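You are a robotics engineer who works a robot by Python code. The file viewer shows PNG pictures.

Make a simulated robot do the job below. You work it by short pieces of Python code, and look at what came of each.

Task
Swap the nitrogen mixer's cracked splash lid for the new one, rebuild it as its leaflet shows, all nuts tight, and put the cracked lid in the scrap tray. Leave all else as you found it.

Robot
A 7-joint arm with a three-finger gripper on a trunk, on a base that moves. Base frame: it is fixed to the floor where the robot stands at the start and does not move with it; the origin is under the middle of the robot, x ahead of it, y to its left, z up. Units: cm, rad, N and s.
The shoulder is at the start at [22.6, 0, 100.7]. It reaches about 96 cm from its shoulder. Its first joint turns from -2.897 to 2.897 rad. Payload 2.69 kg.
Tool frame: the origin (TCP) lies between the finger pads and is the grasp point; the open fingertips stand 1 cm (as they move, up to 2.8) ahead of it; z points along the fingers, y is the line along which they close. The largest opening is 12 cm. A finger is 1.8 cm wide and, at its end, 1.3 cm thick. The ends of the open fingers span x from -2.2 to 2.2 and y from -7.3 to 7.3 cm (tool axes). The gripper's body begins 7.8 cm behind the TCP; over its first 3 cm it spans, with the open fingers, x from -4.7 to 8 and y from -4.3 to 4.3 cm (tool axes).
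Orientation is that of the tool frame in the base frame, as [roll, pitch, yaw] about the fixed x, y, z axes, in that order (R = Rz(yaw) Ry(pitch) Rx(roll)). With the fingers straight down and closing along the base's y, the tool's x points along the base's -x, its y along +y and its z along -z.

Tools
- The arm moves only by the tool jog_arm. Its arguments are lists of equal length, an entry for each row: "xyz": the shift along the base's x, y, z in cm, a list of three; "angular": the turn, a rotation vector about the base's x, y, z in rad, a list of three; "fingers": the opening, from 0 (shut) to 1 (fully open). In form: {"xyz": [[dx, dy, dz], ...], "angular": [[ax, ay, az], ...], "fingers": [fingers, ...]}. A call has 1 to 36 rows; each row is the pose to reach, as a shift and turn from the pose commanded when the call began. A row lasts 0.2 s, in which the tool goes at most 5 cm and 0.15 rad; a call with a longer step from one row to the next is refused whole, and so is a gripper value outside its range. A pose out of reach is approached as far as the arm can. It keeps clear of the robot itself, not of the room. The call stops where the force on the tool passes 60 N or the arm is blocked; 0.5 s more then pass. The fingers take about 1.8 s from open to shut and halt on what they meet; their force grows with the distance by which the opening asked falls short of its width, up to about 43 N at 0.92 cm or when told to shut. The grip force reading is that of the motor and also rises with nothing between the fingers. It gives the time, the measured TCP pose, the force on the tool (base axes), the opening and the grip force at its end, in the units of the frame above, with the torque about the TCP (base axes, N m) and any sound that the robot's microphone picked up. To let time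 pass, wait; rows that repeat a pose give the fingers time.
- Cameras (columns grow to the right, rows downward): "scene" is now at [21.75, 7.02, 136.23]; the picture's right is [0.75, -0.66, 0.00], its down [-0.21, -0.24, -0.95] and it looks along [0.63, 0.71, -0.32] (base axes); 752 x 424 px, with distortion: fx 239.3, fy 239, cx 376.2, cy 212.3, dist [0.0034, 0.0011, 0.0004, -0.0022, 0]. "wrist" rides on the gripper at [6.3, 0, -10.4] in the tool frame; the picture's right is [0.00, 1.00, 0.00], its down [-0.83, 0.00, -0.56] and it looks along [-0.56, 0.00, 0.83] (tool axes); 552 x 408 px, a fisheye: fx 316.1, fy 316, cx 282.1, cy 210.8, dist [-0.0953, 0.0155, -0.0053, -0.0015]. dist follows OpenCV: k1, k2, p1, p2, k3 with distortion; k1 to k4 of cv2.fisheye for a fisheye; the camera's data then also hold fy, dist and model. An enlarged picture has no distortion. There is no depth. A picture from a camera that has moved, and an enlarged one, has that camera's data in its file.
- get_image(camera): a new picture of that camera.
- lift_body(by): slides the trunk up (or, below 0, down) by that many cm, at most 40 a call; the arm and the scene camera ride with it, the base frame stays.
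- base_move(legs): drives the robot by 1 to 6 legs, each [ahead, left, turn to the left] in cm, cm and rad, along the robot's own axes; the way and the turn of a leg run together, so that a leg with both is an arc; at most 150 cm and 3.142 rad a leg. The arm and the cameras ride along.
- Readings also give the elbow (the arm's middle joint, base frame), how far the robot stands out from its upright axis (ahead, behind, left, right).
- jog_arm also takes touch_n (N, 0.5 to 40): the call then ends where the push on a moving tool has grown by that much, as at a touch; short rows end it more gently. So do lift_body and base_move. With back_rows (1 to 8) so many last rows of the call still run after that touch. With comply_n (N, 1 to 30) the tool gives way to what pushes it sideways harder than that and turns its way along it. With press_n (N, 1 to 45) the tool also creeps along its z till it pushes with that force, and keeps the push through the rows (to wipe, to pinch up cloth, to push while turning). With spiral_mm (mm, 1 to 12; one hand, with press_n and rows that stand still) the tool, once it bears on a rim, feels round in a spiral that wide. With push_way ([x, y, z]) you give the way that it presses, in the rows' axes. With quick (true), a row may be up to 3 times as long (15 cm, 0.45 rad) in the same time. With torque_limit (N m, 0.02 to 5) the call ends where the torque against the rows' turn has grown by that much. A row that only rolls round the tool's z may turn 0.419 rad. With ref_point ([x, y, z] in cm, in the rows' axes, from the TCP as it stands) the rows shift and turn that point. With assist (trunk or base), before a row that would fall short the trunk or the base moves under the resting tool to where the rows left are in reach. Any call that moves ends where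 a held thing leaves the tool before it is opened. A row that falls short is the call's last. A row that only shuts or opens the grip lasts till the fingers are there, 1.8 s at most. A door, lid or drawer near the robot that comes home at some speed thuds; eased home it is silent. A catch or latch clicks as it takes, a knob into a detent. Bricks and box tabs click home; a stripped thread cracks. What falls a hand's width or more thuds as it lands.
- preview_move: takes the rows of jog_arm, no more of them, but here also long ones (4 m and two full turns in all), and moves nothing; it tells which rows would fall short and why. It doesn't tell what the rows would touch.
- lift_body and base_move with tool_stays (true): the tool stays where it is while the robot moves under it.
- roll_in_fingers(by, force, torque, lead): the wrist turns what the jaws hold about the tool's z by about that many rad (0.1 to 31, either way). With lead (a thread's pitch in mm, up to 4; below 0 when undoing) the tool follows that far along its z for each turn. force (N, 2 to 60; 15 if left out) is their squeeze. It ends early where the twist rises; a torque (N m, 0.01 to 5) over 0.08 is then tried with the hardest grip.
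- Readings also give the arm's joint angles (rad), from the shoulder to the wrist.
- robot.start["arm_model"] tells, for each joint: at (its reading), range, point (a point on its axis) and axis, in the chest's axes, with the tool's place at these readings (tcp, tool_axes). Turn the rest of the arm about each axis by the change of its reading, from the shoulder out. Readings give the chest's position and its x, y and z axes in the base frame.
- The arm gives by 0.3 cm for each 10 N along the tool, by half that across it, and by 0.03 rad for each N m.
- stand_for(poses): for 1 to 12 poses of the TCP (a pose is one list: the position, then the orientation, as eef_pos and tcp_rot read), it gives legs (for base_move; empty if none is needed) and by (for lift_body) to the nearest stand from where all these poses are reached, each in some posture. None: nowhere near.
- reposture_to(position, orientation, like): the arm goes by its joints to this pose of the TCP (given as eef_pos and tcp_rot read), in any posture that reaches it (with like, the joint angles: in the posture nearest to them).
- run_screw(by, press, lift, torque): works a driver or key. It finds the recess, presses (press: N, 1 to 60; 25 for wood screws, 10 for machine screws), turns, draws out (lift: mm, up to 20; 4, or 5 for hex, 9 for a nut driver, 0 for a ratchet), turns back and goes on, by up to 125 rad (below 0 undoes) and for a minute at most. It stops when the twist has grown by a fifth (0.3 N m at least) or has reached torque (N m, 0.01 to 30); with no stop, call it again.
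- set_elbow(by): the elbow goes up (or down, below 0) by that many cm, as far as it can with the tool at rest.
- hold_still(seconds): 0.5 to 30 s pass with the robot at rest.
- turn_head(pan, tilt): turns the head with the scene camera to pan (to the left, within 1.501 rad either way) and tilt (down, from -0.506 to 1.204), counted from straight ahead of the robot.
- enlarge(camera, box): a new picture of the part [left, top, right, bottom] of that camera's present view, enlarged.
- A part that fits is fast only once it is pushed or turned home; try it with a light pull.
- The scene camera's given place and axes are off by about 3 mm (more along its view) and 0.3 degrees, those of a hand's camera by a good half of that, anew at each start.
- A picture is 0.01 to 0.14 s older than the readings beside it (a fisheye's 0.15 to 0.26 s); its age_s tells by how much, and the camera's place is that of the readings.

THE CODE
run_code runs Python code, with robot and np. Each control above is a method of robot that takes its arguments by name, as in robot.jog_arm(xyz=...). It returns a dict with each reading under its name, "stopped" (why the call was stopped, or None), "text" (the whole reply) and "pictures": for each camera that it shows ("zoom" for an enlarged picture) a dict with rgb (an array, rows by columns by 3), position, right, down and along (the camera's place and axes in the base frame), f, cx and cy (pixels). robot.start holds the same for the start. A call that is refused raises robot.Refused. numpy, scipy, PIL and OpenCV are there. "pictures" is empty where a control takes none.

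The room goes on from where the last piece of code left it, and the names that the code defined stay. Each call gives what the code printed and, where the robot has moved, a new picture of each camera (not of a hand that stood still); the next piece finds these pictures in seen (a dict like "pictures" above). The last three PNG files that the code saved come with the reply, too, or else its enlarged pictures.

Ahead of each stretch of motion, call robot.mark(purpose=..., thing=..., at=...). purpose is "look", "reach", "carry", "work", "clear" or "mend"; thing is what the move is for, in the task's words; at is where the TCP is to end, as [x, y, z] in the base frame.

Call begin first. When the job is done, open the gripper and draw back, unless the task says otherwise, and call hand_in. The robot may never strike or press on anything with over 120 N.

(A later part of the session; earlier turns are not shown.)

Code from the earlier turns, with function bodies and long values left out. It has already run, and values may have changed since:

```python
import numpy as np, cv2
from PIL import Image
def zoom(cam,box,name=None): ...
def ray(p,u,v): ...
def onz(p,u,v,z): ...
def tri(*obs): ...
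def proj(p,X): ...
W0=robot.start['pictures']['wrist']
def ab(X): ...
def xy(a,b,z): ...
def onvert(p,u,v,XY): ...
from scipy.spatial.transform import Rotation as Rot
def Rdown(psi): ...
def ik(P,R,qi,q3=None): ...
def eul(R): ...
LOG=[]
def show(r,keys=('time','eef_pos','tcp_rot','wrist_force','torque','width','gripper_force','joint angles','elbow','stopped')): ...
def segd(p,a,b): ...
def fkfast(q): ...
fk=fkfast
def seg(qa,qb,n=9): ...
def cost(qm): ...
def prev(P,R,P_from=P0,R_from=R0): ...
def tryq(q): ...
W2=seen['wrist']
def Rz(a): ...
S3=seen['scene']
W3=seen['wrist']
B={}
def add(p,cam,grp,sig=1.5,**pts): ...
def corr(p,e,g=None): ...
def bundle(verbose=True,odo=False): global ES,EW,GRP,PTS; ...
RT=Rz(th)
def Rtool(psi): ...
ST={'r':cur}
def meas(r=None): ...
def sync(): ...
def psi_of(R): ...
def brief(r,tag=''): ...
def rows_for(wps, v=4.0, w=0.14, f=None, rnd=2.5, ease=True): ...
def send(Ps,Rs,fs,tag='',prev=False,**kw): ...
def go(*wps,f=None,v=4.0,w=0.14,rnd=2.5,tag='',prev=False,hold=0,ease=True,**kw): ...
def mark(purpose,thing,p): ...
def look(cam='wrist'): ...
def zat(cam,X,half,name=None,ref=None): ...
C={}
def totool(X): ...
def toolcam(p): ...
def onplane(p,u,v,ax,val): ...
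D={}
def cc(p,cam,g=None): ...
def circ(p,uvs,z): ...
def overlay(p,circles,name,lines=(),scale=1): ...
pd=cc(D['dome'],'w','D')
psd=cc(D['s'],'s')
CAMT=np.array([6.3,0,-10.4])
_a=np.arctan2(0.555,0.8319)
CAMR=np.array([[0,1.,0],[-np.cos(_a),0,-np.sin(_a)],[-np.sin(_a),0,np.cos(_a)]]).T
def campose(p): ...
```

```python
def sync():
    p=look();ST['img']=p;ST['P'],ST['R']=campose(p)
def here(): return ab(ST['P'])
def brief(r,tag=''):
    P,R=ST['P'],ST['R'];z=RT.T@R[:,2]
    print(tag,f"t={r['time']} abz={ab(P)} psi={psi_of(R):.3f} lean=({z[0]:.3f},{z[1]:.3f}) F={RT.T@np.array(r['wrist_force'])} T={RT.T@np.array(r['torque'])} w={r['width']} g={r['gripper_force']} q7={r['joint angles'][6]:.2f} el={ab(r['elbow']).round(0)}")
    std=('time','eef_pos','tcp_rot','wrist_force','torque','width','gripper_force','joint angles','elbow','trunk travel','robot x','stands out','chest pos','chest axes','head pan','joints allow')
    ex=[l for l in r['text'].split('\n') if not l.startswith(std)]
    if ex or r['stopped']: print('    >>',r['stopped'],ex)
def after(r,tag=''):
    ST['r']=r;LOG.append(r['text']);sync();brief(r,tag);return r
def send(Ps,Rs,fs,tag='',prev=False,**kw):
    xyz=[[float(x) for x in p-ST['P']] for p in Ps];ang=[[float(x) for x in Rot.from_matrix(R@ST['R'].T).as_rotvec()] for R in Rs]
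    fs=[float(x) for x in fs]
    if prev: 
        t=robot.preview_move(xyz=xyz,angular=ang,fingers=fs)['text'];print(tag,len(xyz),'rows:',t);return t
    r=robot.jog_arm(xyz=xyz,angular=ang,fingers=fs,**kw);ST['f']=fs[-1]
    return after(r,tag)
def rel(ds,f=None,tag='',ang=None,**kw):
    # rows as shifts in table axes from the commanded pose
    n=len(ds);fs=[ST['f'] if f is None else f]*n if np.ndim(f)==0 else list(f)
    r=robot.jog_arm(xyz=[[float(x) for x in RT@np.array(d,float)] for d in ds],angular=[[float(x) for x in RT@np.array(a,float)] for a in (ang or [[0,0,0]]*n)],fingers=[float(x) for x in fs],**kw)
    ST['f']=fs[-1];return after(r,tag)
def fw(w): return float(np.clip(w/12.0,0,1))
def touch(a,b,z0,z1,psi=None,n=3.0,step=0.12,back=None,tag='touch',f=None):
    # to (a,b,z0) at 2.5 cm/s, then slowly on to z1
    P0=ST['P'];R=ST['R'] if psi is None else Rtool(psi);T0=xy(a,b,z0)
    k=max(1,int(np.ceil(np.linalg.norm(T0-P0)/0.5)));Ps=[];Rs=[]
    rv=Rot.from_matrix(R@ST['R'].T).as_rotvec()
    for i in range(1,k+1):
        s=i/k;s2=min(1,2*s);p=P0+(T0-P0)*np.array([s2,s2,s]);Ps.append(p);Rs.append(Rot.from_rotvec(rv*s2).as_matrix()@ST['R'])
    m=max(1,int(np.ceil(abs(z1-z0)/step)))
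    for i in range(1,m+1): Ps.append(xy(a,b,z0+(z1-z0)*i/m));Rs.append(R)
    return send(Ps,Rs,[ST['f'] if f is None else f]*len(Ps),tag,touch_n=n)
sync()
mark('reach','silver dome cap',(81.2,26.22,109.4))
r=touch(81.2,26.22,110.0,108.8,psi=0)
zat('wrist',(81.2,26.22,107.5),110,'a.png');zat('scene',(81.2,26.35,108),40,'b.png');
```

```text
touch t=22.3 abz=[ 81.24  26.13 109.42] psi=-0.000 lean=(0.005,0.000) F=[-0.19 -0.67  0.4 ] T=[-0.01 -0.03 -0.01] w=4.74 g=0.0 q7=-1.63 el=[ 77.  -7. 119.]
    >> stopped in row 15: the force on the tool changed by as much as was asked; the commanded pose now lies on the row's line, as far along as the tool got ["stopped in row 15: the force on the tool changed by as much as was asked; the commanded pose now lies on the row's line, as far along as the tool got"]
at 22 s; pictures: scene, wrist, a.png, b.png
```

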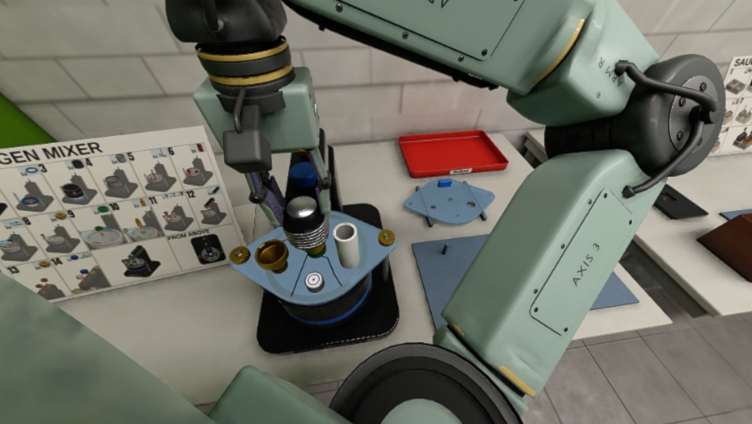

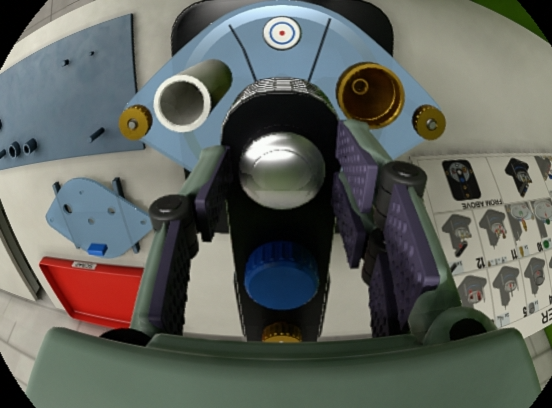

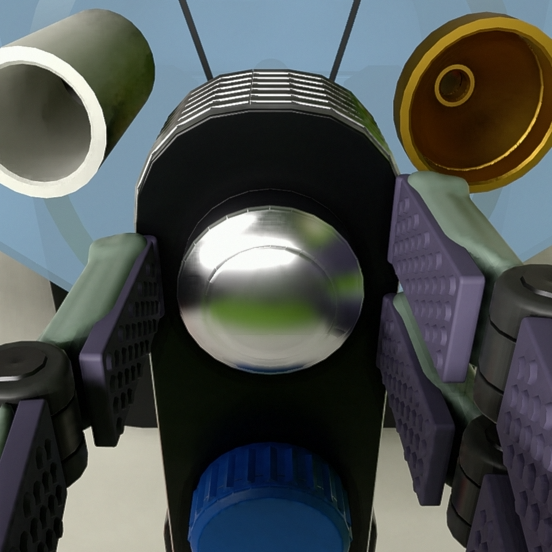

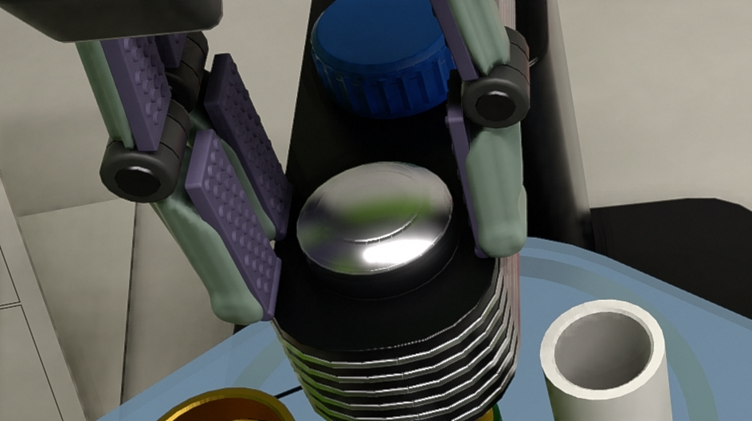

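```python
mark('work','silver dome cap',(81.2,26.2,109.5))
r=rel([[0,0.05,0.08]]*4,f=fw(3.0),tag='grip')
```

```text
grip t=23.9 abz=[ 81.37  26.19 109.48] psi=0.001 lean=(0.004,-0.004) F=[-0.31 -3.34 -0.4 ] T=[-0.05 -0.04 -0.01] w=3.73 g=27.8 q7=-1.64 el=[ 77.  -7. 119.]
    >> None ['mean force: [1.14, -2.86, 0.33]', 'heard: pop']
at 24 s; pictures: scene, wrist
```

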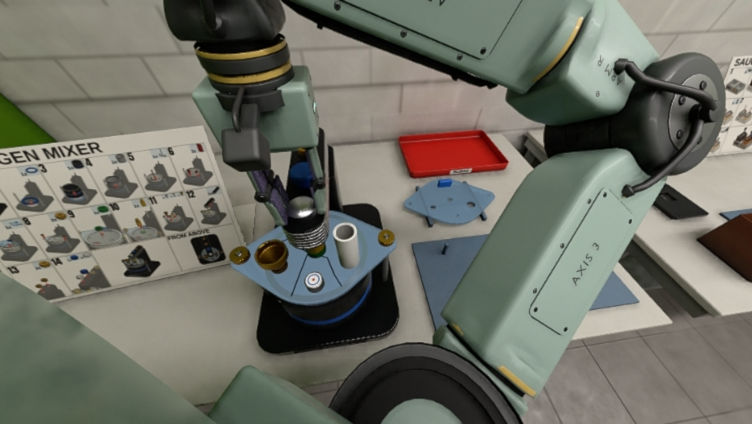

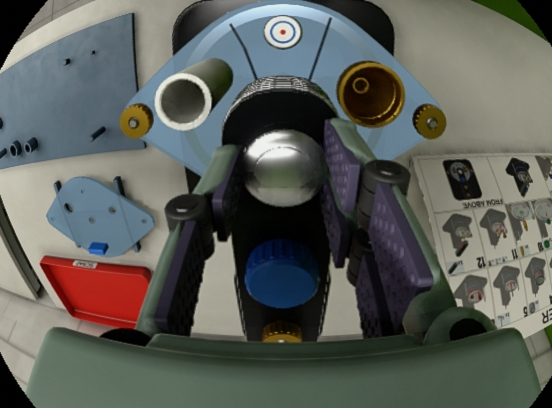

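```python
SEAT={};PARK={}
SEAT['dome']=(here(),psi_of(ST['R']),ST['r']['width'])
E={};E['dome_in']=zat('wrist',(81.2,26.22,107.5),70)
mark('carry','silver dome cap',(81.3,26.15,112.5))
r=rel([[0,-0.04,z] for z in (0.2,0.5,0.9,1.4,1.9,2.4,2.9)],touch_n=25,tag='lift')
E['dome_up']=zat('wrist',here()-[0,0,2],70,'a.png');E['dome_s']=zat('scene',(81.2,26.35,109),40,'b.png');
```

```text
lift t=25.7 abz=[ 81.45  26.07 112.53] psi=0.001 lean=(0.005,0.001) F=[ 0.32  0.02 -0.8 ] T=[-0.02 -0.02  0.01] w=3.73 g=27.4 q7=-1.65 el=[ 76.  -6. 120.]
at 26 s; pictures: scene, wrist, a.png, b.png
```

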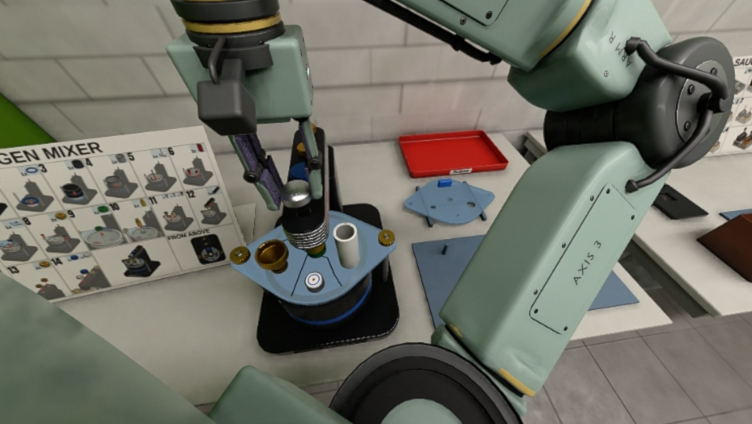

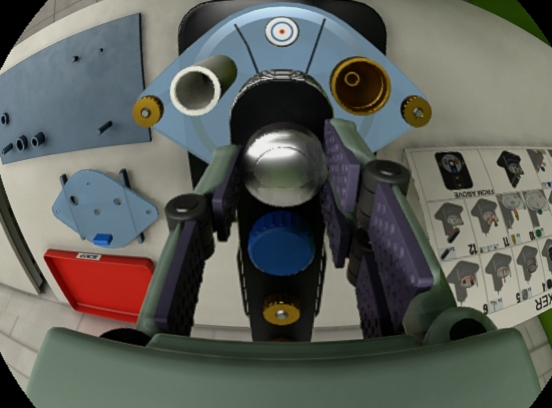

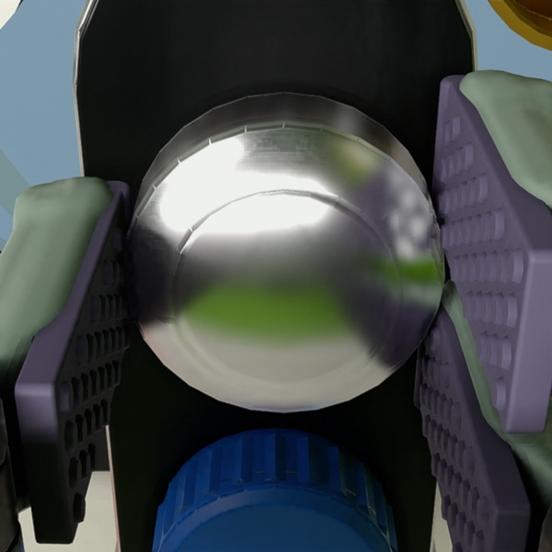

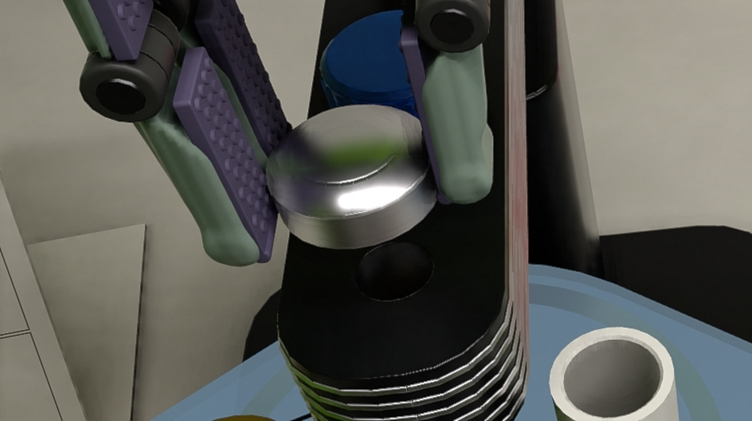

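```python
p=cc(E['dome_up'],'w')
print(here(),circ(p,[(127,272),(445,272),(285,126),(287,412),(178,165),(392,162)],here()[2]-1.85))
print('hole',circ(cc(E['dome_s'],'s'),[(356,275),(434,268),(397,241),(393,301)],106.65))
p=cc(B['w_sock'],'w','W3')
print('s1',circ(p,[(133,133),(184,133),(159,108),(158,159)],82.88),circ(p,[(120,133),(197,133),(160,96),(158,170)],82.88))
print('s2',circ(p,[(204,282),(275,282),(241,250),(238,314)],82.08),circ(p,[(191,282),(288,282),(241,239),(238,325)],82.08))
print('s3',circ(p,[(309,428),(327,428),(318,420),(318,436)],83.88),circ(p,[(299,428),(336,428),(318,411),(318,444)],83.88))
print('s4',circ(p,[(108,477),(161,477),(135,455),(134,500)],81.54),circ(p,[(97,477),(173,477),(135,446),(134,508)],81.54))
go(((81,10,111),-0.5),((80.43,-31.27,90),-1.57),prev=True)
```

```text
[ 81.45  26.07 112.53] [ 81.35  26.13 110.68   3.75   0.  ]
hole [ 81.12  26.18 106.65   2.02   0.02]
s1 [ 86.96 -19.12  82.88   1.61   0.02] [ 86.96 -19.12  82.88   2.37   0.  ]
s2 [ 86.99 -25.67  82.08   2.39   0.  ] [ 86.98 -25.68  82.08   3.24   0.01]
s3 [ 86.98 -31.23  83.88   0.64   0.01] [ 86.98 -31.21  83.88   1.33   0.02]
s4 [ 80.41 -31.33  81.54   2.02   0.02] [ 80.43 -31.33  81.54   2.84   0.  ]
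 19 rows: every row is in reach
at 26 s; pictures: scene, wrist
```

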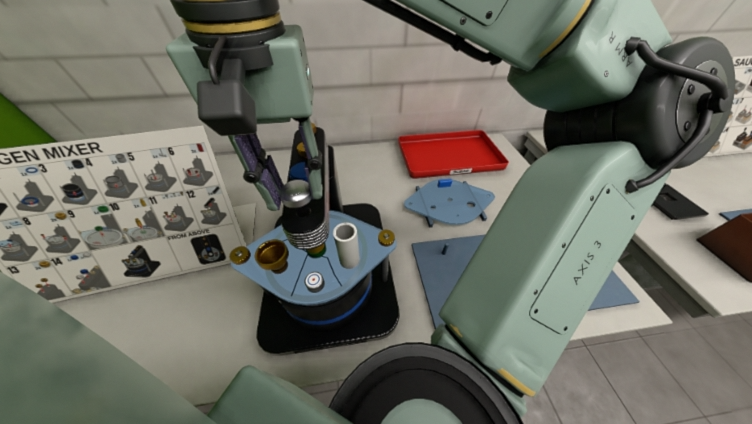

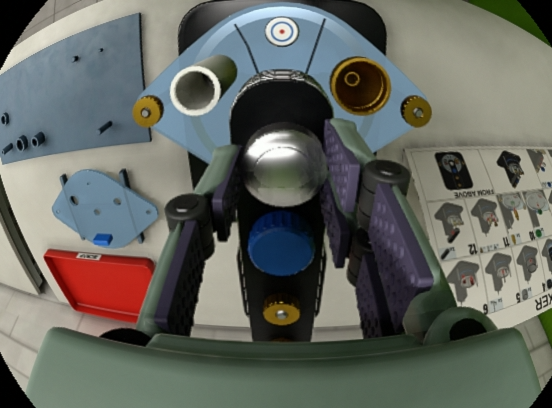

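```python
mark('carry','silver dome cap',(80.42,-31.3,84.4))
r=go(((81,10,111),-0.5),((80.42,-31.3,94),-np.pi/2),rnd=6,tag='over s4',hold=1)
F={};F['w']=ST['img'];F['s4']=zat('wrist',(82.5,-28,82),95,'a.png');F['s1']=zat('wrist',(87,-22.4,82.5),60,'b.png')
```

```text
over s4 t=29.8 abz=[ 80.49 -31.19  93.86] psi=-1.575 lean=(0.001,0.008) F=[-0.34 -0.11  0.2 ] T=[-0.02  0.04  0.  ] w=3.73 g=27.4 q7=-1.89 el=[ 48. -17. 110.]
at 30 s; pictures: scene, wrist, a.png, b.png
```

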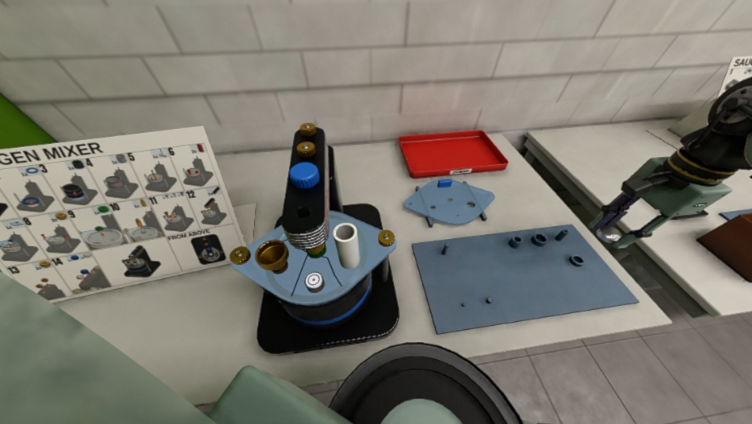

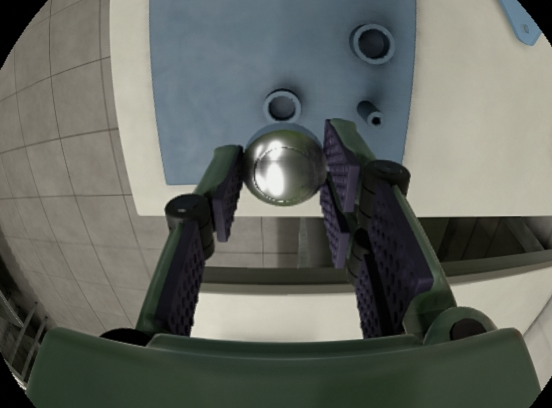

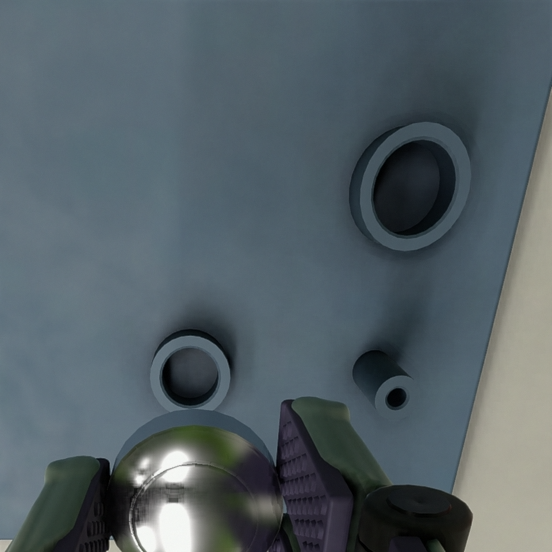

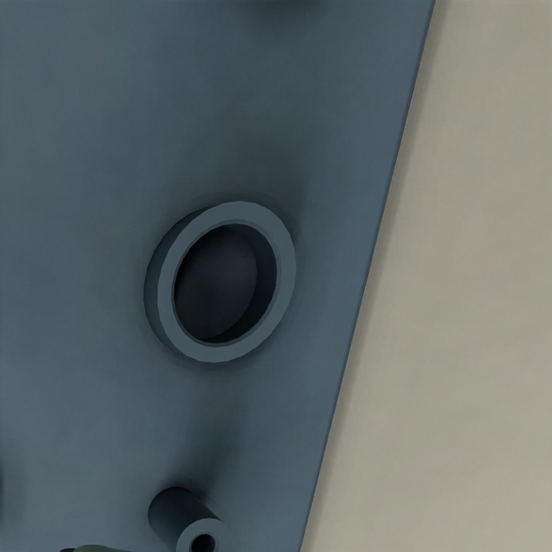

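```python
add(F['s4'],'w','F',sig=1.0,s4=(190,377),s2=(415.3,187.5),s3=(396,398))
bundle(odo=True)
p=cc(F['s4'],'w')
for n,uv in dict(s4=(190,377),s2=(415.3,187.5),s3=(396,398)).items(): print(n,ab(onz(p,*uv,PTS[n][2])))
```

```text
cost 69.32782714135558 n 88
ES [ 0.144  -0.0791  0.6308 -0.0045 -0.0015 -0.001 ] [0.0995 0.1389 0.1554 0.0024 0.002  0.002 ]
EW [-0.1378  0.0647 -0.0887 -0.0022 -0.0009 -0.0001] [0.0777 0.1026 0.1499 0.0017 0.0015 0.0019]
A [-0.1458 -0.2326 -0.0296  0.003  -0.0004  0.0006]
A2 [-0.1234  0.0372  0.0938  0.0039 -0.0003 -0.0031]
B [0.0157 0.0019 0.0002 0.0001 0.0001 0.0002]
C [ 0.0175 -0.0085  0.0677 -0.     -0.0005 -0.0018]
Cs [-0.0022 -0.0071 -0.009  -0.0001  0.0001 -0.    ]
D [-0.0125  0.0053 -0.0751  0.0001  0.0002  0.0007]
F [ 0.0057 -0.0132 -0.0036 -0.0002 -0.      0.0001]
W2 [-0.3222  0.7124  0.0738  0.0122  0.005   0.0068]
W3 [-0.015   0.0135  0.0176  0.0002  0.0002  0.0008]
fun [ 78.74  31.65 101.47] [0.08 0.1  0.21] [1.24 2.41 1.25]
hC [102.87  -7.84  82.1 ] [0.15 0.09 0.26] [0.33 0.45 0.79 0.51]
hF [100.64  -2.23  82.13] [0.13 0.08 0.25] [0.38 1.14 0.42 0.95]
hL [102.81   3.71  82.15] [0.17 0.09 0.28] [0.3  0.67 0.38]
hR [102.9  -19.35  82.02] [0.17 0.1  0.27] [0.66 1.44 0.8 ]
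hT [96.89 -7.85 82.05] [0.13 0.08 0.25] [0.58 0.69 1.37]
hU [100.32 -13.06  82.07] [0.14 0.09 0.25] [1.36 0.72 0.3  0.5 ]
knob [ 87.63  26.13 108.51] [0.12 0.1  0.2 ] [0.5  1.81 2.74 1.89]
matFL [69.77  6.04 80.45] [0.08 0.07 0.23] [0.69 0.53]
nB [100.71  26.21 108.35] [0.3  0.19 0.27] [0.23 0.22 0.69 0.4 ]
nF [ 94.19  26.17 108.37] [0.16 0.12 0.21] [1.22 0.84 1.2  0.56 0.94]
nL [81.11 37.65 98.85] [0.1  0.13 0.22] [0.74 1.37 0.9 ]
nR [81.17 14.58 98.87] [0.08 0.07 0.2 ] [1.28 0.83 2.27 0.83]
peg1 [86.78 -0.89 84.69] [0.08 0.07 0.22] [0.26 0.64 0.77 1.67]
peg2 [74.29 -0.92 81.46] [0.07 0.06 0.22] [0.55 0.9  0.79 1.21]
peg3 [74.29 -6.41 81.92] [0.07 0.07 0.22] [0.44 1.15 0.57 1.05 1.74]
s1 [ 86.86 -18.9   83.2 ] [0.09 0.08 0.21] [0.6  0.25 0.46 0.42 0.87]
s2 [ 86.91 -25.41  82.42] [0.09 0.08 0.21] [1.73 1.48 0.39 1.04 2.51 0.54]
s3 [ 86.87 -30.95  84.15] [0.11 0.09 0.22] [1.02 1.11 0.89 0.19 1.72 0.93]
s4 [ 80.36 -30.89  81.93] [0.09 0.1  0.23] [1.3  0.83 0.88 1.47 0.47]
therm [75.13 26.11 98.77] [0.07 0.08 0.2 ] [0.12 0.66 0.71]
tube [ 78.48  20.91 104.72] [0.07 0.07 0.19] [0.47 1.22 1.19 1.45]
s4 [ 80.36 -30.86  81.93]
s2 [ 86.92 -25.38  82.42]
s3 [ 86.85 -30.95  84.15]
at 30 s; pictures: none, as the robot has not moved
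```

```python
r=go(((80.36,-30.97,87.2),-np.pi/2),tag='near')
r=touch(80.36,-30.97,86.2,84.0,psi=-np.pi/2,n=4,step=0.2)
zat('scene',(80.36,-30.9,83),25,'a.png');
```

```text
near t=31.3 abz=[ 80.09 -31.06  87.21] psi=-1.572 lean=(-0.002,-0.001) F=[ 0.03  0.1  -0.7 ] T=[ 0.02 -0.06 -0.04] w=3.73 g=27.1 q7=-1.86 el=[ 47. -17. 107.]
touch t=33.8 abz=[ 80.42 -31.04  85.29] psi=-1.573 lean=(-0.006,-0.003) F=[-3.47 -1.63 -0.4 ] T=[-0.01  0.09  0.  ] w=3.73 g=27.3 q7=-1.85 el=[ 47. -18. 106.]
    >> stopped in row 10: the force on the tool changed by as much as was asked; the commanded pose now lies on the row's line, as far along as the tool got ["stopped in row 10: the force on the tool changed by as much as was asked; the commanded pose now lies on the row's line, as far along as the tool got"]
at 34 s; pictures: scene, wrist, a.png
```

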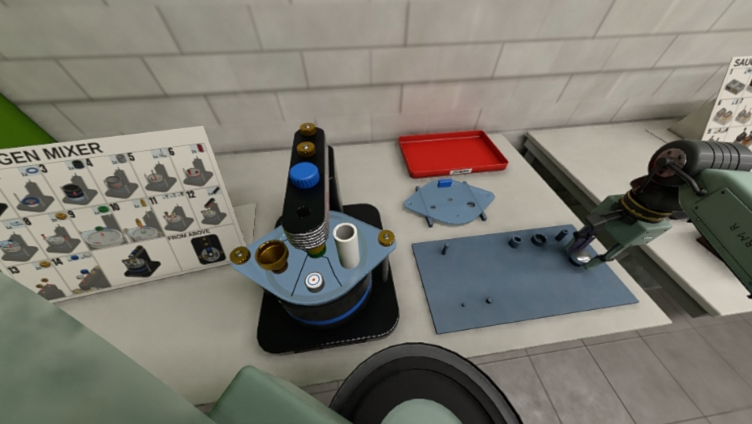

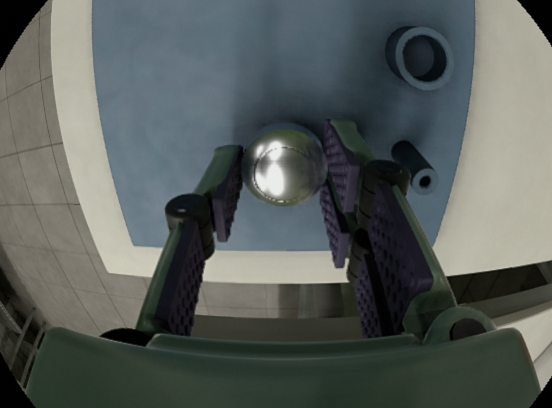

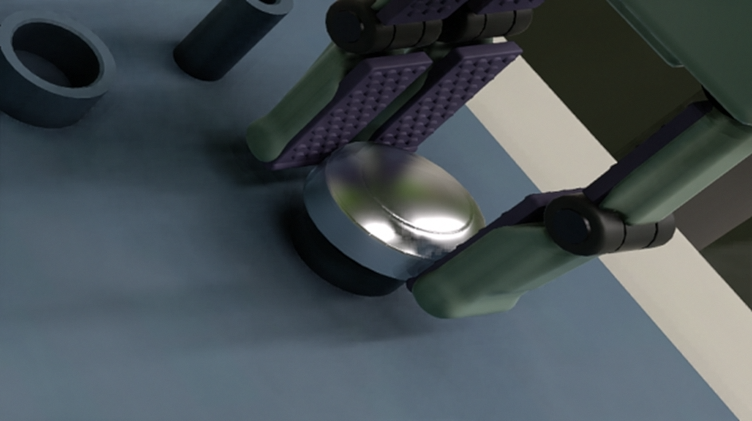

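```python
r=rel([[0,0,0]]*6,press_n=6,comply_n=1.0,tag='settle')
```

```text
settle t=35.2 abz=[ 80.26 -30.94  84.74] psi=-1.562 lean=(0.002,-0.004) F=[-0.65  0.28  6.9 ] T=[0.02 0.08 0.  ] w=3.73 g=27.8 q7=-1.85 el=[ 47. -18. 106.]
    >> None ['mean force: [-1.23, -1.1, 2.27]']
at 35 s; pictures: scene, wrist
```

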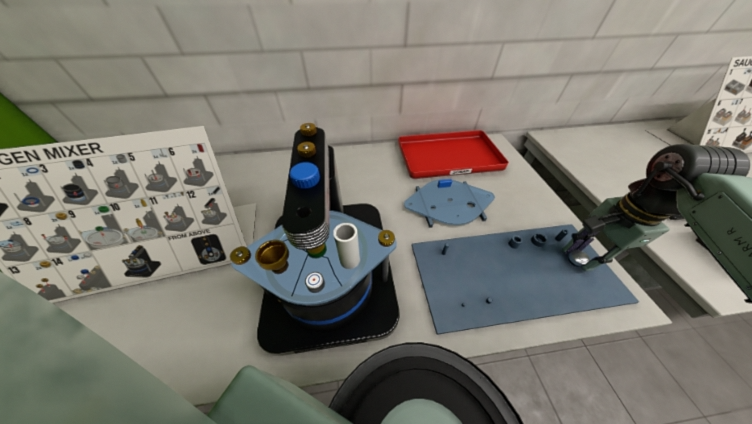

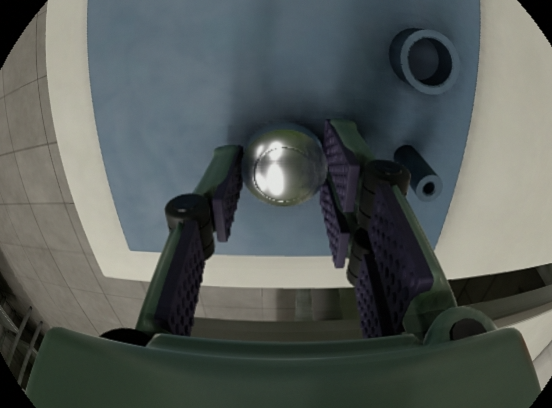

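```python
PARK['dome']=(here(),psi_of(ST['R']))
def release(w,dz=0.15,tag='open'):
    return rel([[0,0,dz]],f=fw(w),tag=tag)
mark('clear','silver dome cap',(80.3,-30.9,90))
r=rel([[0,0,0.12]]*2,f=fw(5.0),tag='open')
mark('reach','blue knob',(87.65,26.13,109.6))
h=here()
r=go(((h[0],h[1],91),None),((86,8,113),-0.3),((87.65,26.13,113),0),rnd=5,tag='over knob',hold=1)
G={};G['k']=zat('wrist',(87.65,26.13,108),80,'a.png');G['n']=zat('wrist',(97.5,26.13,108),55,'b.png');G['h']=zat('wrist',(81.2,26.13,106),60,'c.png')
```

```text
open t=35.9 abz=[ 80.42 -30.86  84.6 ] psi=-1.563 lean=(0.001,-0.002) F=[ 0.48 -0.13  0.2 ] T=[0.   0.   0.01] w=5.02 g=0.0 q7=-1.85 el=[ 47. -18. 106.]
over knob t=40.2 abz=[ 87.54  26.12 113.04] psi=-0.008 lean=(-0.001,-0.004) F=[-0.18 -0.26 -0.7 ] T=[ 0.03 -0.01  0.01] w=5.02 g=0.1 q7=-1.85 el=[ 76.  -5. 122.]
at 40 s; pictures: scene, wrist, a.png, b.png, c.png
```

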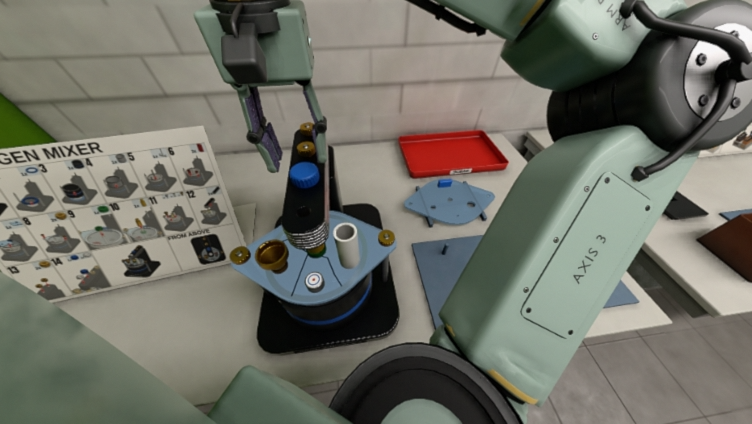

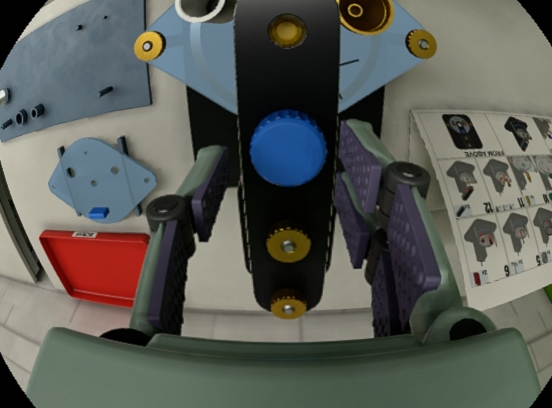

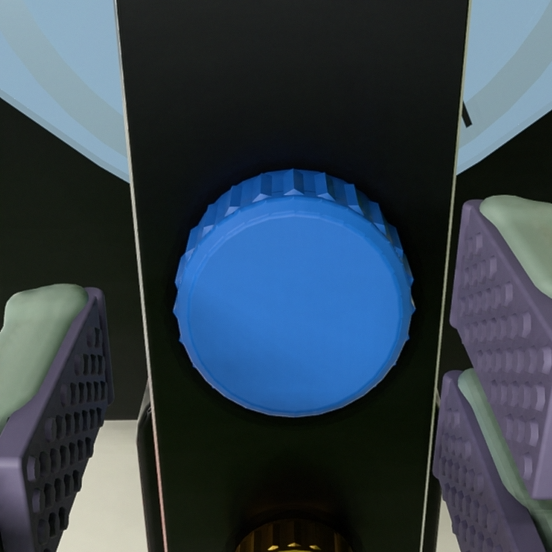

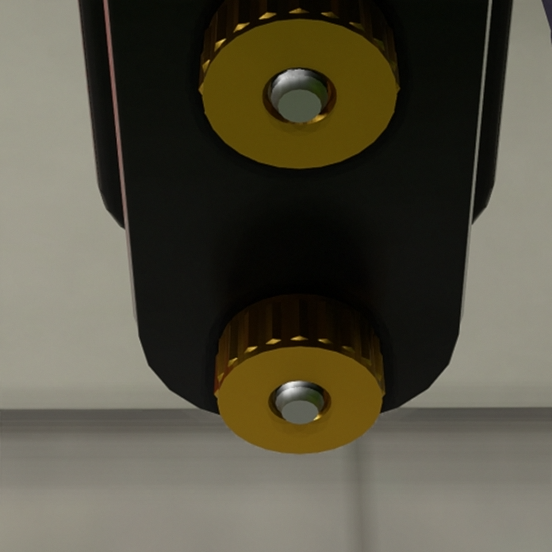

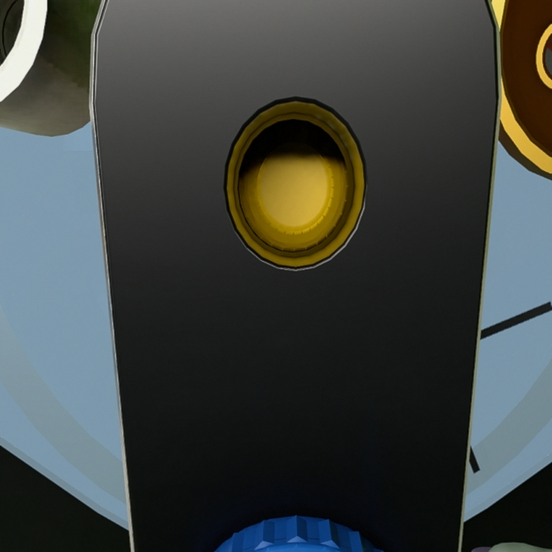

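```python
add(G['n'],'w','G',sig=2,nF=(300,106),nB=(300,410));add(G['k'],'w','G',sig=2,knob=(294,315))
add(G['h'],'w','G',sig=2,hole=(295.5,184));add(E['dome_s'],'s','Es',hole=(395,271))
bundle(verbose=False,odo=True)
for n in ('knob','nF','nB','hole','nL','nR'): print(n,ab(PTS[n]))
p=cc(G['k'],'w');print('knob',circ(p,[(187,312),(401,312),(294,213),(294,414)],108.5),circ(p,[(175,305),(413,305),(294,194),(294,417)],108.3))
p=cc(G['n'],'w');print('nutF',circ(p,[(202,90),(398,90),(300,17),(300,168)],108.1),'nutB',circ(p,[(218,397),(382,397),(300,346),(300,453)],108.1))
print(ab(onz(p,300,106,108.37)),ab(onz(p,300,410,108.37)))
p=cc(G['h'],'w');print('hole',circ(p,[(224,188),(367,180),(296,97),(295,271)],106.65))
```

```text
knob [ 87.71  26.23 108.43]
nF [ 94.29  26.28 108.3 ]
nB [100.84  26.32 108.29]
hole [ 81.16  26.21 106.6 ]
nL [81.11 37.76 98.8 ]
nR [81.19 14.63 98.82]
knob [ 87.84  26.32 108.5    3.61   0.01] [ 87.81  26.32 108.3    4.04   0.  ]
nutF [ 94.35  26.37 108.1    2.75   0.  ] nutB [100.94  26.4  108.1    2.72   0.  ]
[ 94.31  26.37 108.37] [100.82  26.4  108.37]
hole [ 81.25  26.28 106.65   2.05   0.01]
at 40 s; pictures: none, as the robot has not moved
```

```python
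r=go(((87.78,26.3,109.7),0),v=2,tag='down',touch_n=6)
mark('work','blue knob',(87.78,26.3,109.7))
r=rel([[0,0,0]]*3,f=fw(3.25),tag='grip')
SEAT['knob']=(here(),psi_of(ST['R']),ST['r']['width'])
mark('carry','blue knob',(87.78,26.3,112.7))
r=rel([[0,0,z] for z in (0.2,0.5,0.9,1.4,1.9,2.4,2.9)],touch_n=25,tag='lift')
G['k_up']=zat('wrist',here()-[0,0,2],70,'a.png');G['k_s']=zat('scene',(87.8,26.3,109),35,'b.png');
```

```text
down t=41.9 abz=[ 87.76  26.22 109.75] psi=0.001 lean=(0.001,0.003) F=[ 0.28  0.65 -0.1 ] T=[0.   0.05 0.  ] w=5.02 g=0.1 q7=-1.84 el=[ 76.  -6. 120.]
grip t=43.1 abz=[ 87.8   26.05 109.63] psi=0.002 lean=(-0.001,0.001) F=[-0.95 -5.65  0.1 ] T=[-0.23  0.01  0.06] w=3.89 g=24.4 q7=-1.84 el=[ 76.  -6. 120.]
    >> None ['mean force: [0.35, -3.29, 0.48]']
lift t=44.9 abz=[ 87.89  26.2  112.68] psi=0.003 lean=(0.001,0.007) F=[ 0.22  0.04 -0.9 ] T=[ 0.02 -0.01  0.01] w=3.89 g=25.3 q7=-1.86 el=[ 76.  -5. 122.]
    >> None ['heard: pop']
at 45 s; pictures: scene, wrist, a.png, b.png
```

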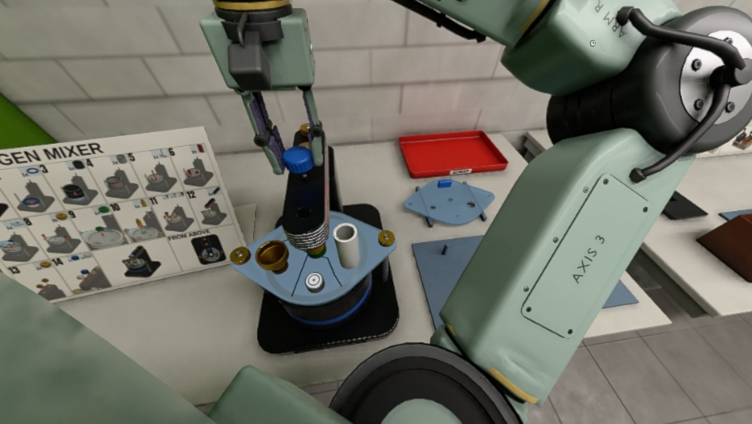

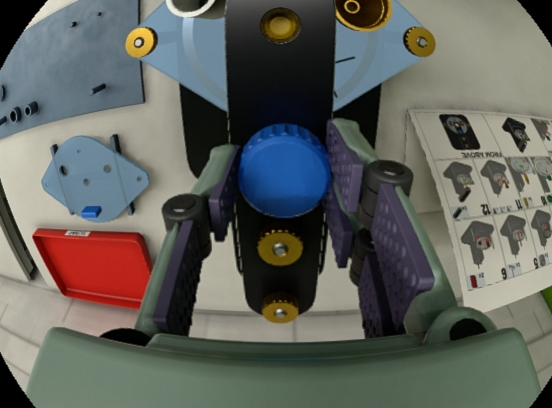

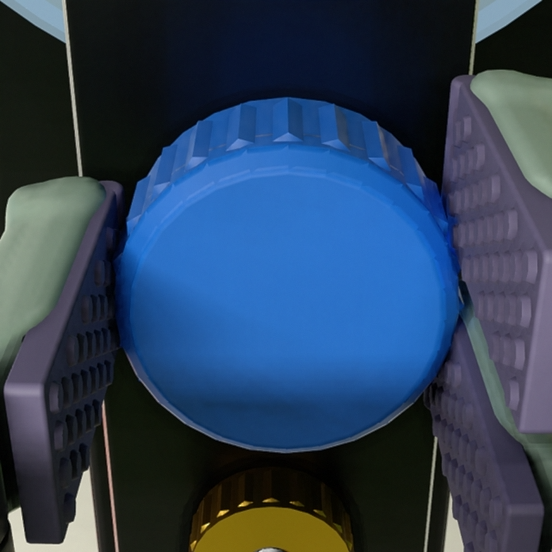

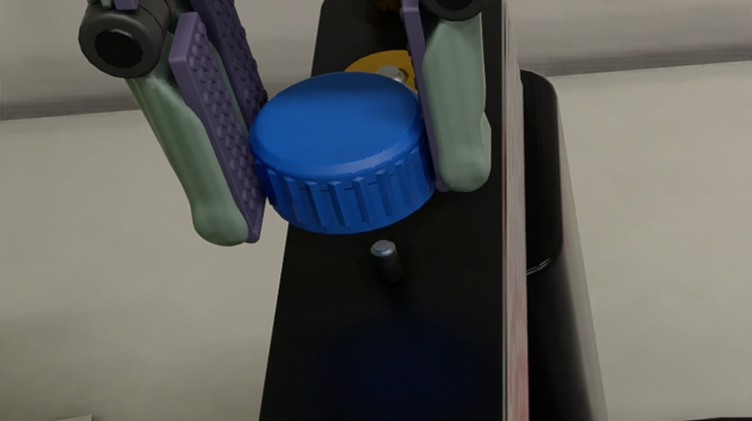

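```python
p=cc(G['k_up'],'w');print(here(),circ(p,[(133,305),(445,305),(288,170),(288,449)],here()[2]-(109.63-108.45)))
add(G['k_s'],'s','Gs',pin=(384,246))
print('pin',ab(onz(cc(G['k_s'],'s'),384,246,107.8)),ab(onz(cc(G['k_s'],'s'),393,276,106.65)))
mark('carry','blue knob',(73.4,-31,83.6))
t=go(((84,10,111.5),-0.5),((73.4,-31,92),-np.pi/2),((73.4,-31,85.5),None),rnd=5,prev=True)
if 'every row' in t:
    r=go(((84,10,111.5),-0.5),((73.4,-31,92),-np.pi/2),((73.4,-31,85.5),None),rnd=5,tag='near')
    r=touch(73.4,-31,84.3,82.9,n=3,step=0.15)
```

```text
[ 87.89  26.2  112.68] [ 87.94  26.23 111.5    3.59   0.01]
pin [ 87.55  26.14 107.8 ] [ 87.75  26.18 106.65]
 20 rows: every row is in reach
near t=49.3 abz=[ 73.46 -30.96  85.28] psi=-1.567 lean=(-0.001,-0.001) F=[0.34 0.11 0.  ] T=[-0.02  0.02 -0.02] w=3.89 g=24.8 q7=-1.92 el=[ 41. -16. 105.]
touch t=51.6 abz=[ 73.12 -31.09  83.9 ] psi=-1.567 lean=(-0.002,-0.001) F=[-0.35  0.62  0.3 ] T=[-0.01  0.04  0.01] w=3.89 g=24.6 q7=-1.92 el=[ 41. -15. 104.]
    >> stopped in row 9: the force on the tool changed by as much as was asked; the commanded pose now lies on the row's line, as far along as the tool got ["stopped in row 9: the force on the tool changed by as much as was asked; the commanded pose now lies on the row's line, as far along as the tool got"]
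at 52 s; pictures: scene, wrist
```

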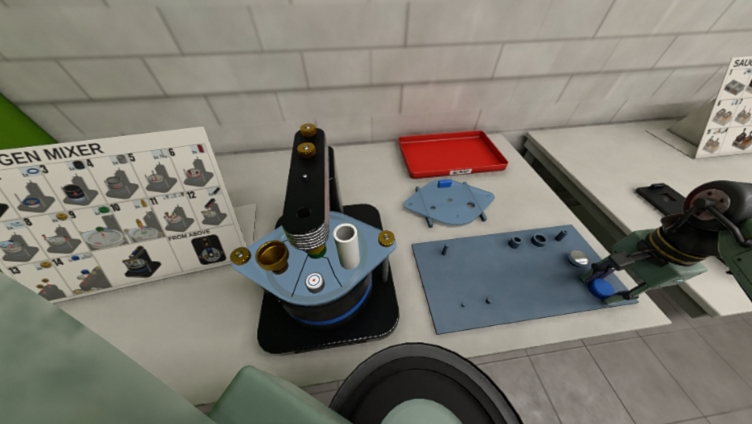

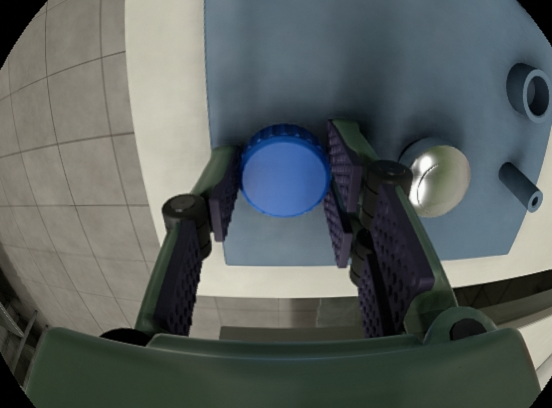

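```python
H={};H['s']=zoom('wrist',[470,55,552,225],'a.png')
p=cc(H['s'],'w');print(proj(p,[PTS['s2'],PTS['s3']]))
print(ab(ST['r']['eef_pos']),here())
def fkpose(r):
    p,R,_=fk(np.array(r['joint angles']));Rc=np.array(r['chest axes']).T;return ab(np.array(r['chest position'])+Rc@p)
print(fkpose(ST['r']))
overlay(p,[(*ab(PTS['s2']),2.35),(*ab(PTS['s3']),0.63),(*ab(PTS['s3']),1.31)],'a.png',scale=2)
```

```text
[[350.13 206.65]
 [250.22 491.72]]
[ 73.35 -31.1   83.69] [ 73.12 -31.09  83.9 ]
[ 73.18 -31.05  83.85]
at 52 s; pictures: a.png
```

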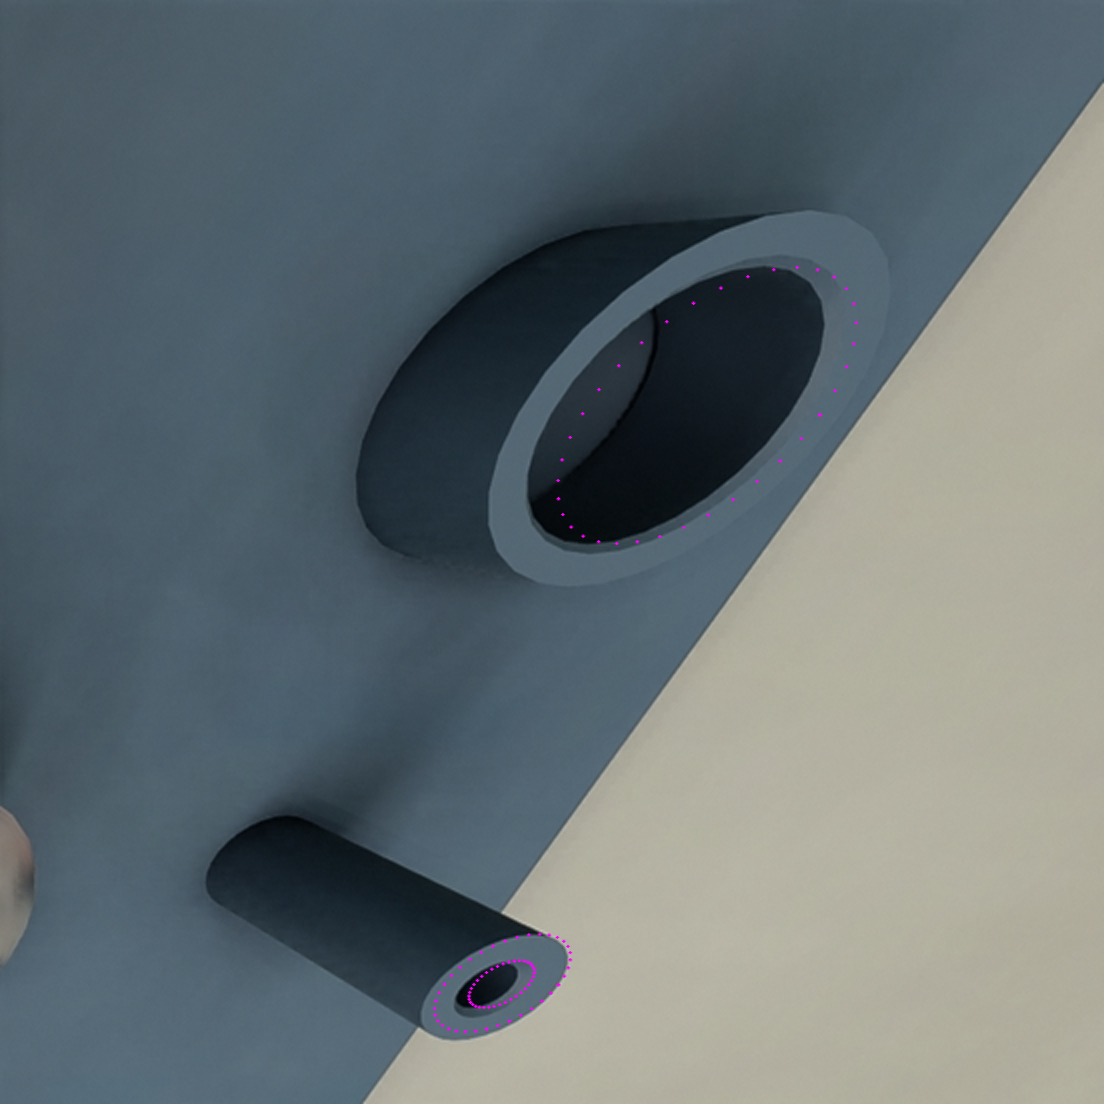

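```python
KF={'v':np.full(3,0.08**2),'vr':0.003**2}
def reading(r):
    p=look();ST['img']=p;Pc,Rc=campose(p);Pe,Re=meas(r)
    ST['Pc'],ST['Rc']=Pc,Rc
    Rm=Rot.from_matrix([Rc,Re]).mean().as_matrix()
    ST['Pm']=(Pc+Pe)/2;ST['Rm']=Rm
    return ST['Pm'],Rm
def after(r,tag='',loose=None):
    # ST['P'],ST['R'] hold the predicted commanded pose; loose = extra sigma per table axis
    ST['r']=r;LOG.append(r['text']);Pm,Rm=reading(r)
    Ft=RT.T@np.array(r['wrist_force']);Ft=np.where(abs(Ft)>1.5,Ft,0)
    zm=ab(Pm)-Ft*np.array([0.015,0.015,0.03])
    v=KF['v']+0.015**2;vr=KF['vr']+0.0005**2
    if loose is not None: v=v+np.array(loose[:3],float)**2;vr+=loose[3]**2
    x=ab(ST['P']);inn=zm-x
    v=np.where(abs(inn)>0.45,100,v)
    K=v/(v+0.09**2+(Ft*0.01)**2);ST['P']=xy(*(x+K*inn));KF['v']=(1-K)*v
    d=Rot.from_matrix(Rm@ST['R'].T).as_rotvec()
    if np.linalg.norm(d)>0.04: vr=100
    k=vr/(vr+0.004**2+(0.03*np.linalg.norm(r['torque']))**2);ST['R']=Rot.from_rotvec(k*d).as_matrix()@ST['R'];KF['vr']=(1-k)*vr
    ST['inn']=inn;brief(r,tag);return r
def brief(r,tag=''):
    z=RT.T@ST['Rm'][:,2]
    print(tag,f"t={r['time']} cmd={ab(ST['P'])} meas={ab(ST['Pm'])} psi={psi_of(ST['Rm']):.3f} lean=({z[0]:.3f},{z[1]:.3f}) F={RT.T@np.array(r['wrist_force'])} T={RT.T@np.array(r['torque'])} w={r['width']} g={r['gripper_force']} q7={r['joint angles'][6]:.2f} el={ab(r['elbow']).round(0)}")
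    std=('time','eef_pos','tcp_rot','wrist_force','torque','width','gripper_force','joint angles','elbow','trunk travel','robot x','stands out','chest pos','chest axes','head pan','joints allow')
    ex=[l[:260].replace("; the commanded pose now lies on the row's line, as far along as the tool got",'') for l in r['text'].split('\n') if not l.startswith(std)]
    if ex: print('    >>',ex)
def send(Ps,Rs,fs,tag='',prev=False,**kw):
    xyz=[[float(x) for x in p-ST['P']] for p in Ps];ang=[[float(x) for x in Rot.from_matrix(R@ST['R'].T).as_rotvec()] for R in Rs]
    fs=[float(x) for x in fs]
    if prev: 
        t=robot.preview_move(xyz=xyz,angular=ang,fingers=fs)['text'];print(tag,len(xyz),'rows:',t);return t
    r=robot.jog_arm(xyz=xyz,angular=ang,fingers=fs,**kw);ST['f']=fs[-1]
    ST['P']=Ps[-1].copy();ST['R']=Rs[-1].copy();loose=np.zeros(4)
    if r['stopped']: loose[:3]+=[0.03,0.03,5]
    if 'press_n' in kw: loose[2]+=5
    if 'comply_n' in kw or 'spiral_mm' in kw: loose+=[0.3,0.3,0.1,0.01]
    if 'torque_limit' in kw: loose[3]+=1
    if 'out of reach' in r['text']: loose+=[1,1,1,0.1]
    return after(r,tag,loose)
def rel(ds,f=None,tag='',ang=None,**kw):
    n=len(ds);fs=[ST['f'] if f is None else f]*n if np.ndim(f)==0 else list(f)
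    Ps=[ST['P']+RT@np.array(d,float) for d in ds];Rs=[Rot.from_rotvec(RT@np.array(a,float)).as_matrix()@ST['R'] for a in (ang or [[0,0,0]]*n)]
    return send(Ps,Rs,fs,tag,**kw)
def at(): return ab(ST['Pm'])
def cw(p):
    # wrist picture of the present rest pose, moved onto the filtered pose
    q=corr(p,EW);Pc,Rc=campose(p);dR=ST['R']@Rc.T
    q['position']=ST['P']+dR@(q['position']-Pc)
    for k in('right','down','along'): q[k]=dR@q[k]
    return q
ST['P'],ST['R']=reading(ST['r'])
PARK['knob']=(here(),psi_of(ST['R']));print(PARK)
mark('clear','blue knob',(73.3,-31.1,90))
r=rel([[0,0,0]]*2,f=fw(5.0),tag='open')
mark('reach','front arm nut',(94.3,26.2,109.6))
h=here()
Ps,Rs=rows_for([((h[0],h[1],90),None),((90,8,112.5),-0.3),((94.3,26.25,112.5),0)],rnd=5);Ps+=[Ps[-1]];Rs+=[Rs[-1]]
fs=[fw(5.0)]*3+[fw(3.7)]*(len(Ps)-3)
r=send(Ps,Rs,fs,'over nut F')
I={};I['n']=zat('wrist',(94.3,26.25,108),60,'a.png');I['b']=zat('wrist',(100.8,26.25,108),45,'b.png');I['p']=zat('wrist',(87.7,26.25,107.5),45,'c.png')
```

```text
{'dome': (array([ 80.26, -30.94,  84.74]), -1.562409098775177), 'knob': (array([ 73.23, -31.09,  83.79]), -1.5706009241183396)}
open t=52.5 cmd=[ 73.23 -31.09  83.79] meas=[ 73.23 -31.09  83.79] psi=-1.571 lean=(0.000,-0.001) F=[ 0.14 -0.25 -1.  ] T=[ 0.   -0.02 -0.02] w=5.0 g=0.0 q7=-1.92 el=[ 41. -15. 104.]
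    >> ['mean force: [-0.01, 0.12, -0.11]']
over nut F t=57.1 cmd=[ 94.3   26.25 112.51] meas=[ 94.31  26.24 112.53] psi=-0.004 lean=(-0.002,-0.002) F=[-0.26 -0.55 -0.8 ] T=[ 0.01 -0.03  0.01] w=3.7 g=0.0 q7=-1.98 el=[ 79.  -3. 122.]
at 57 s; pictures: scene, wrist, a.png, b.png, c.png
```

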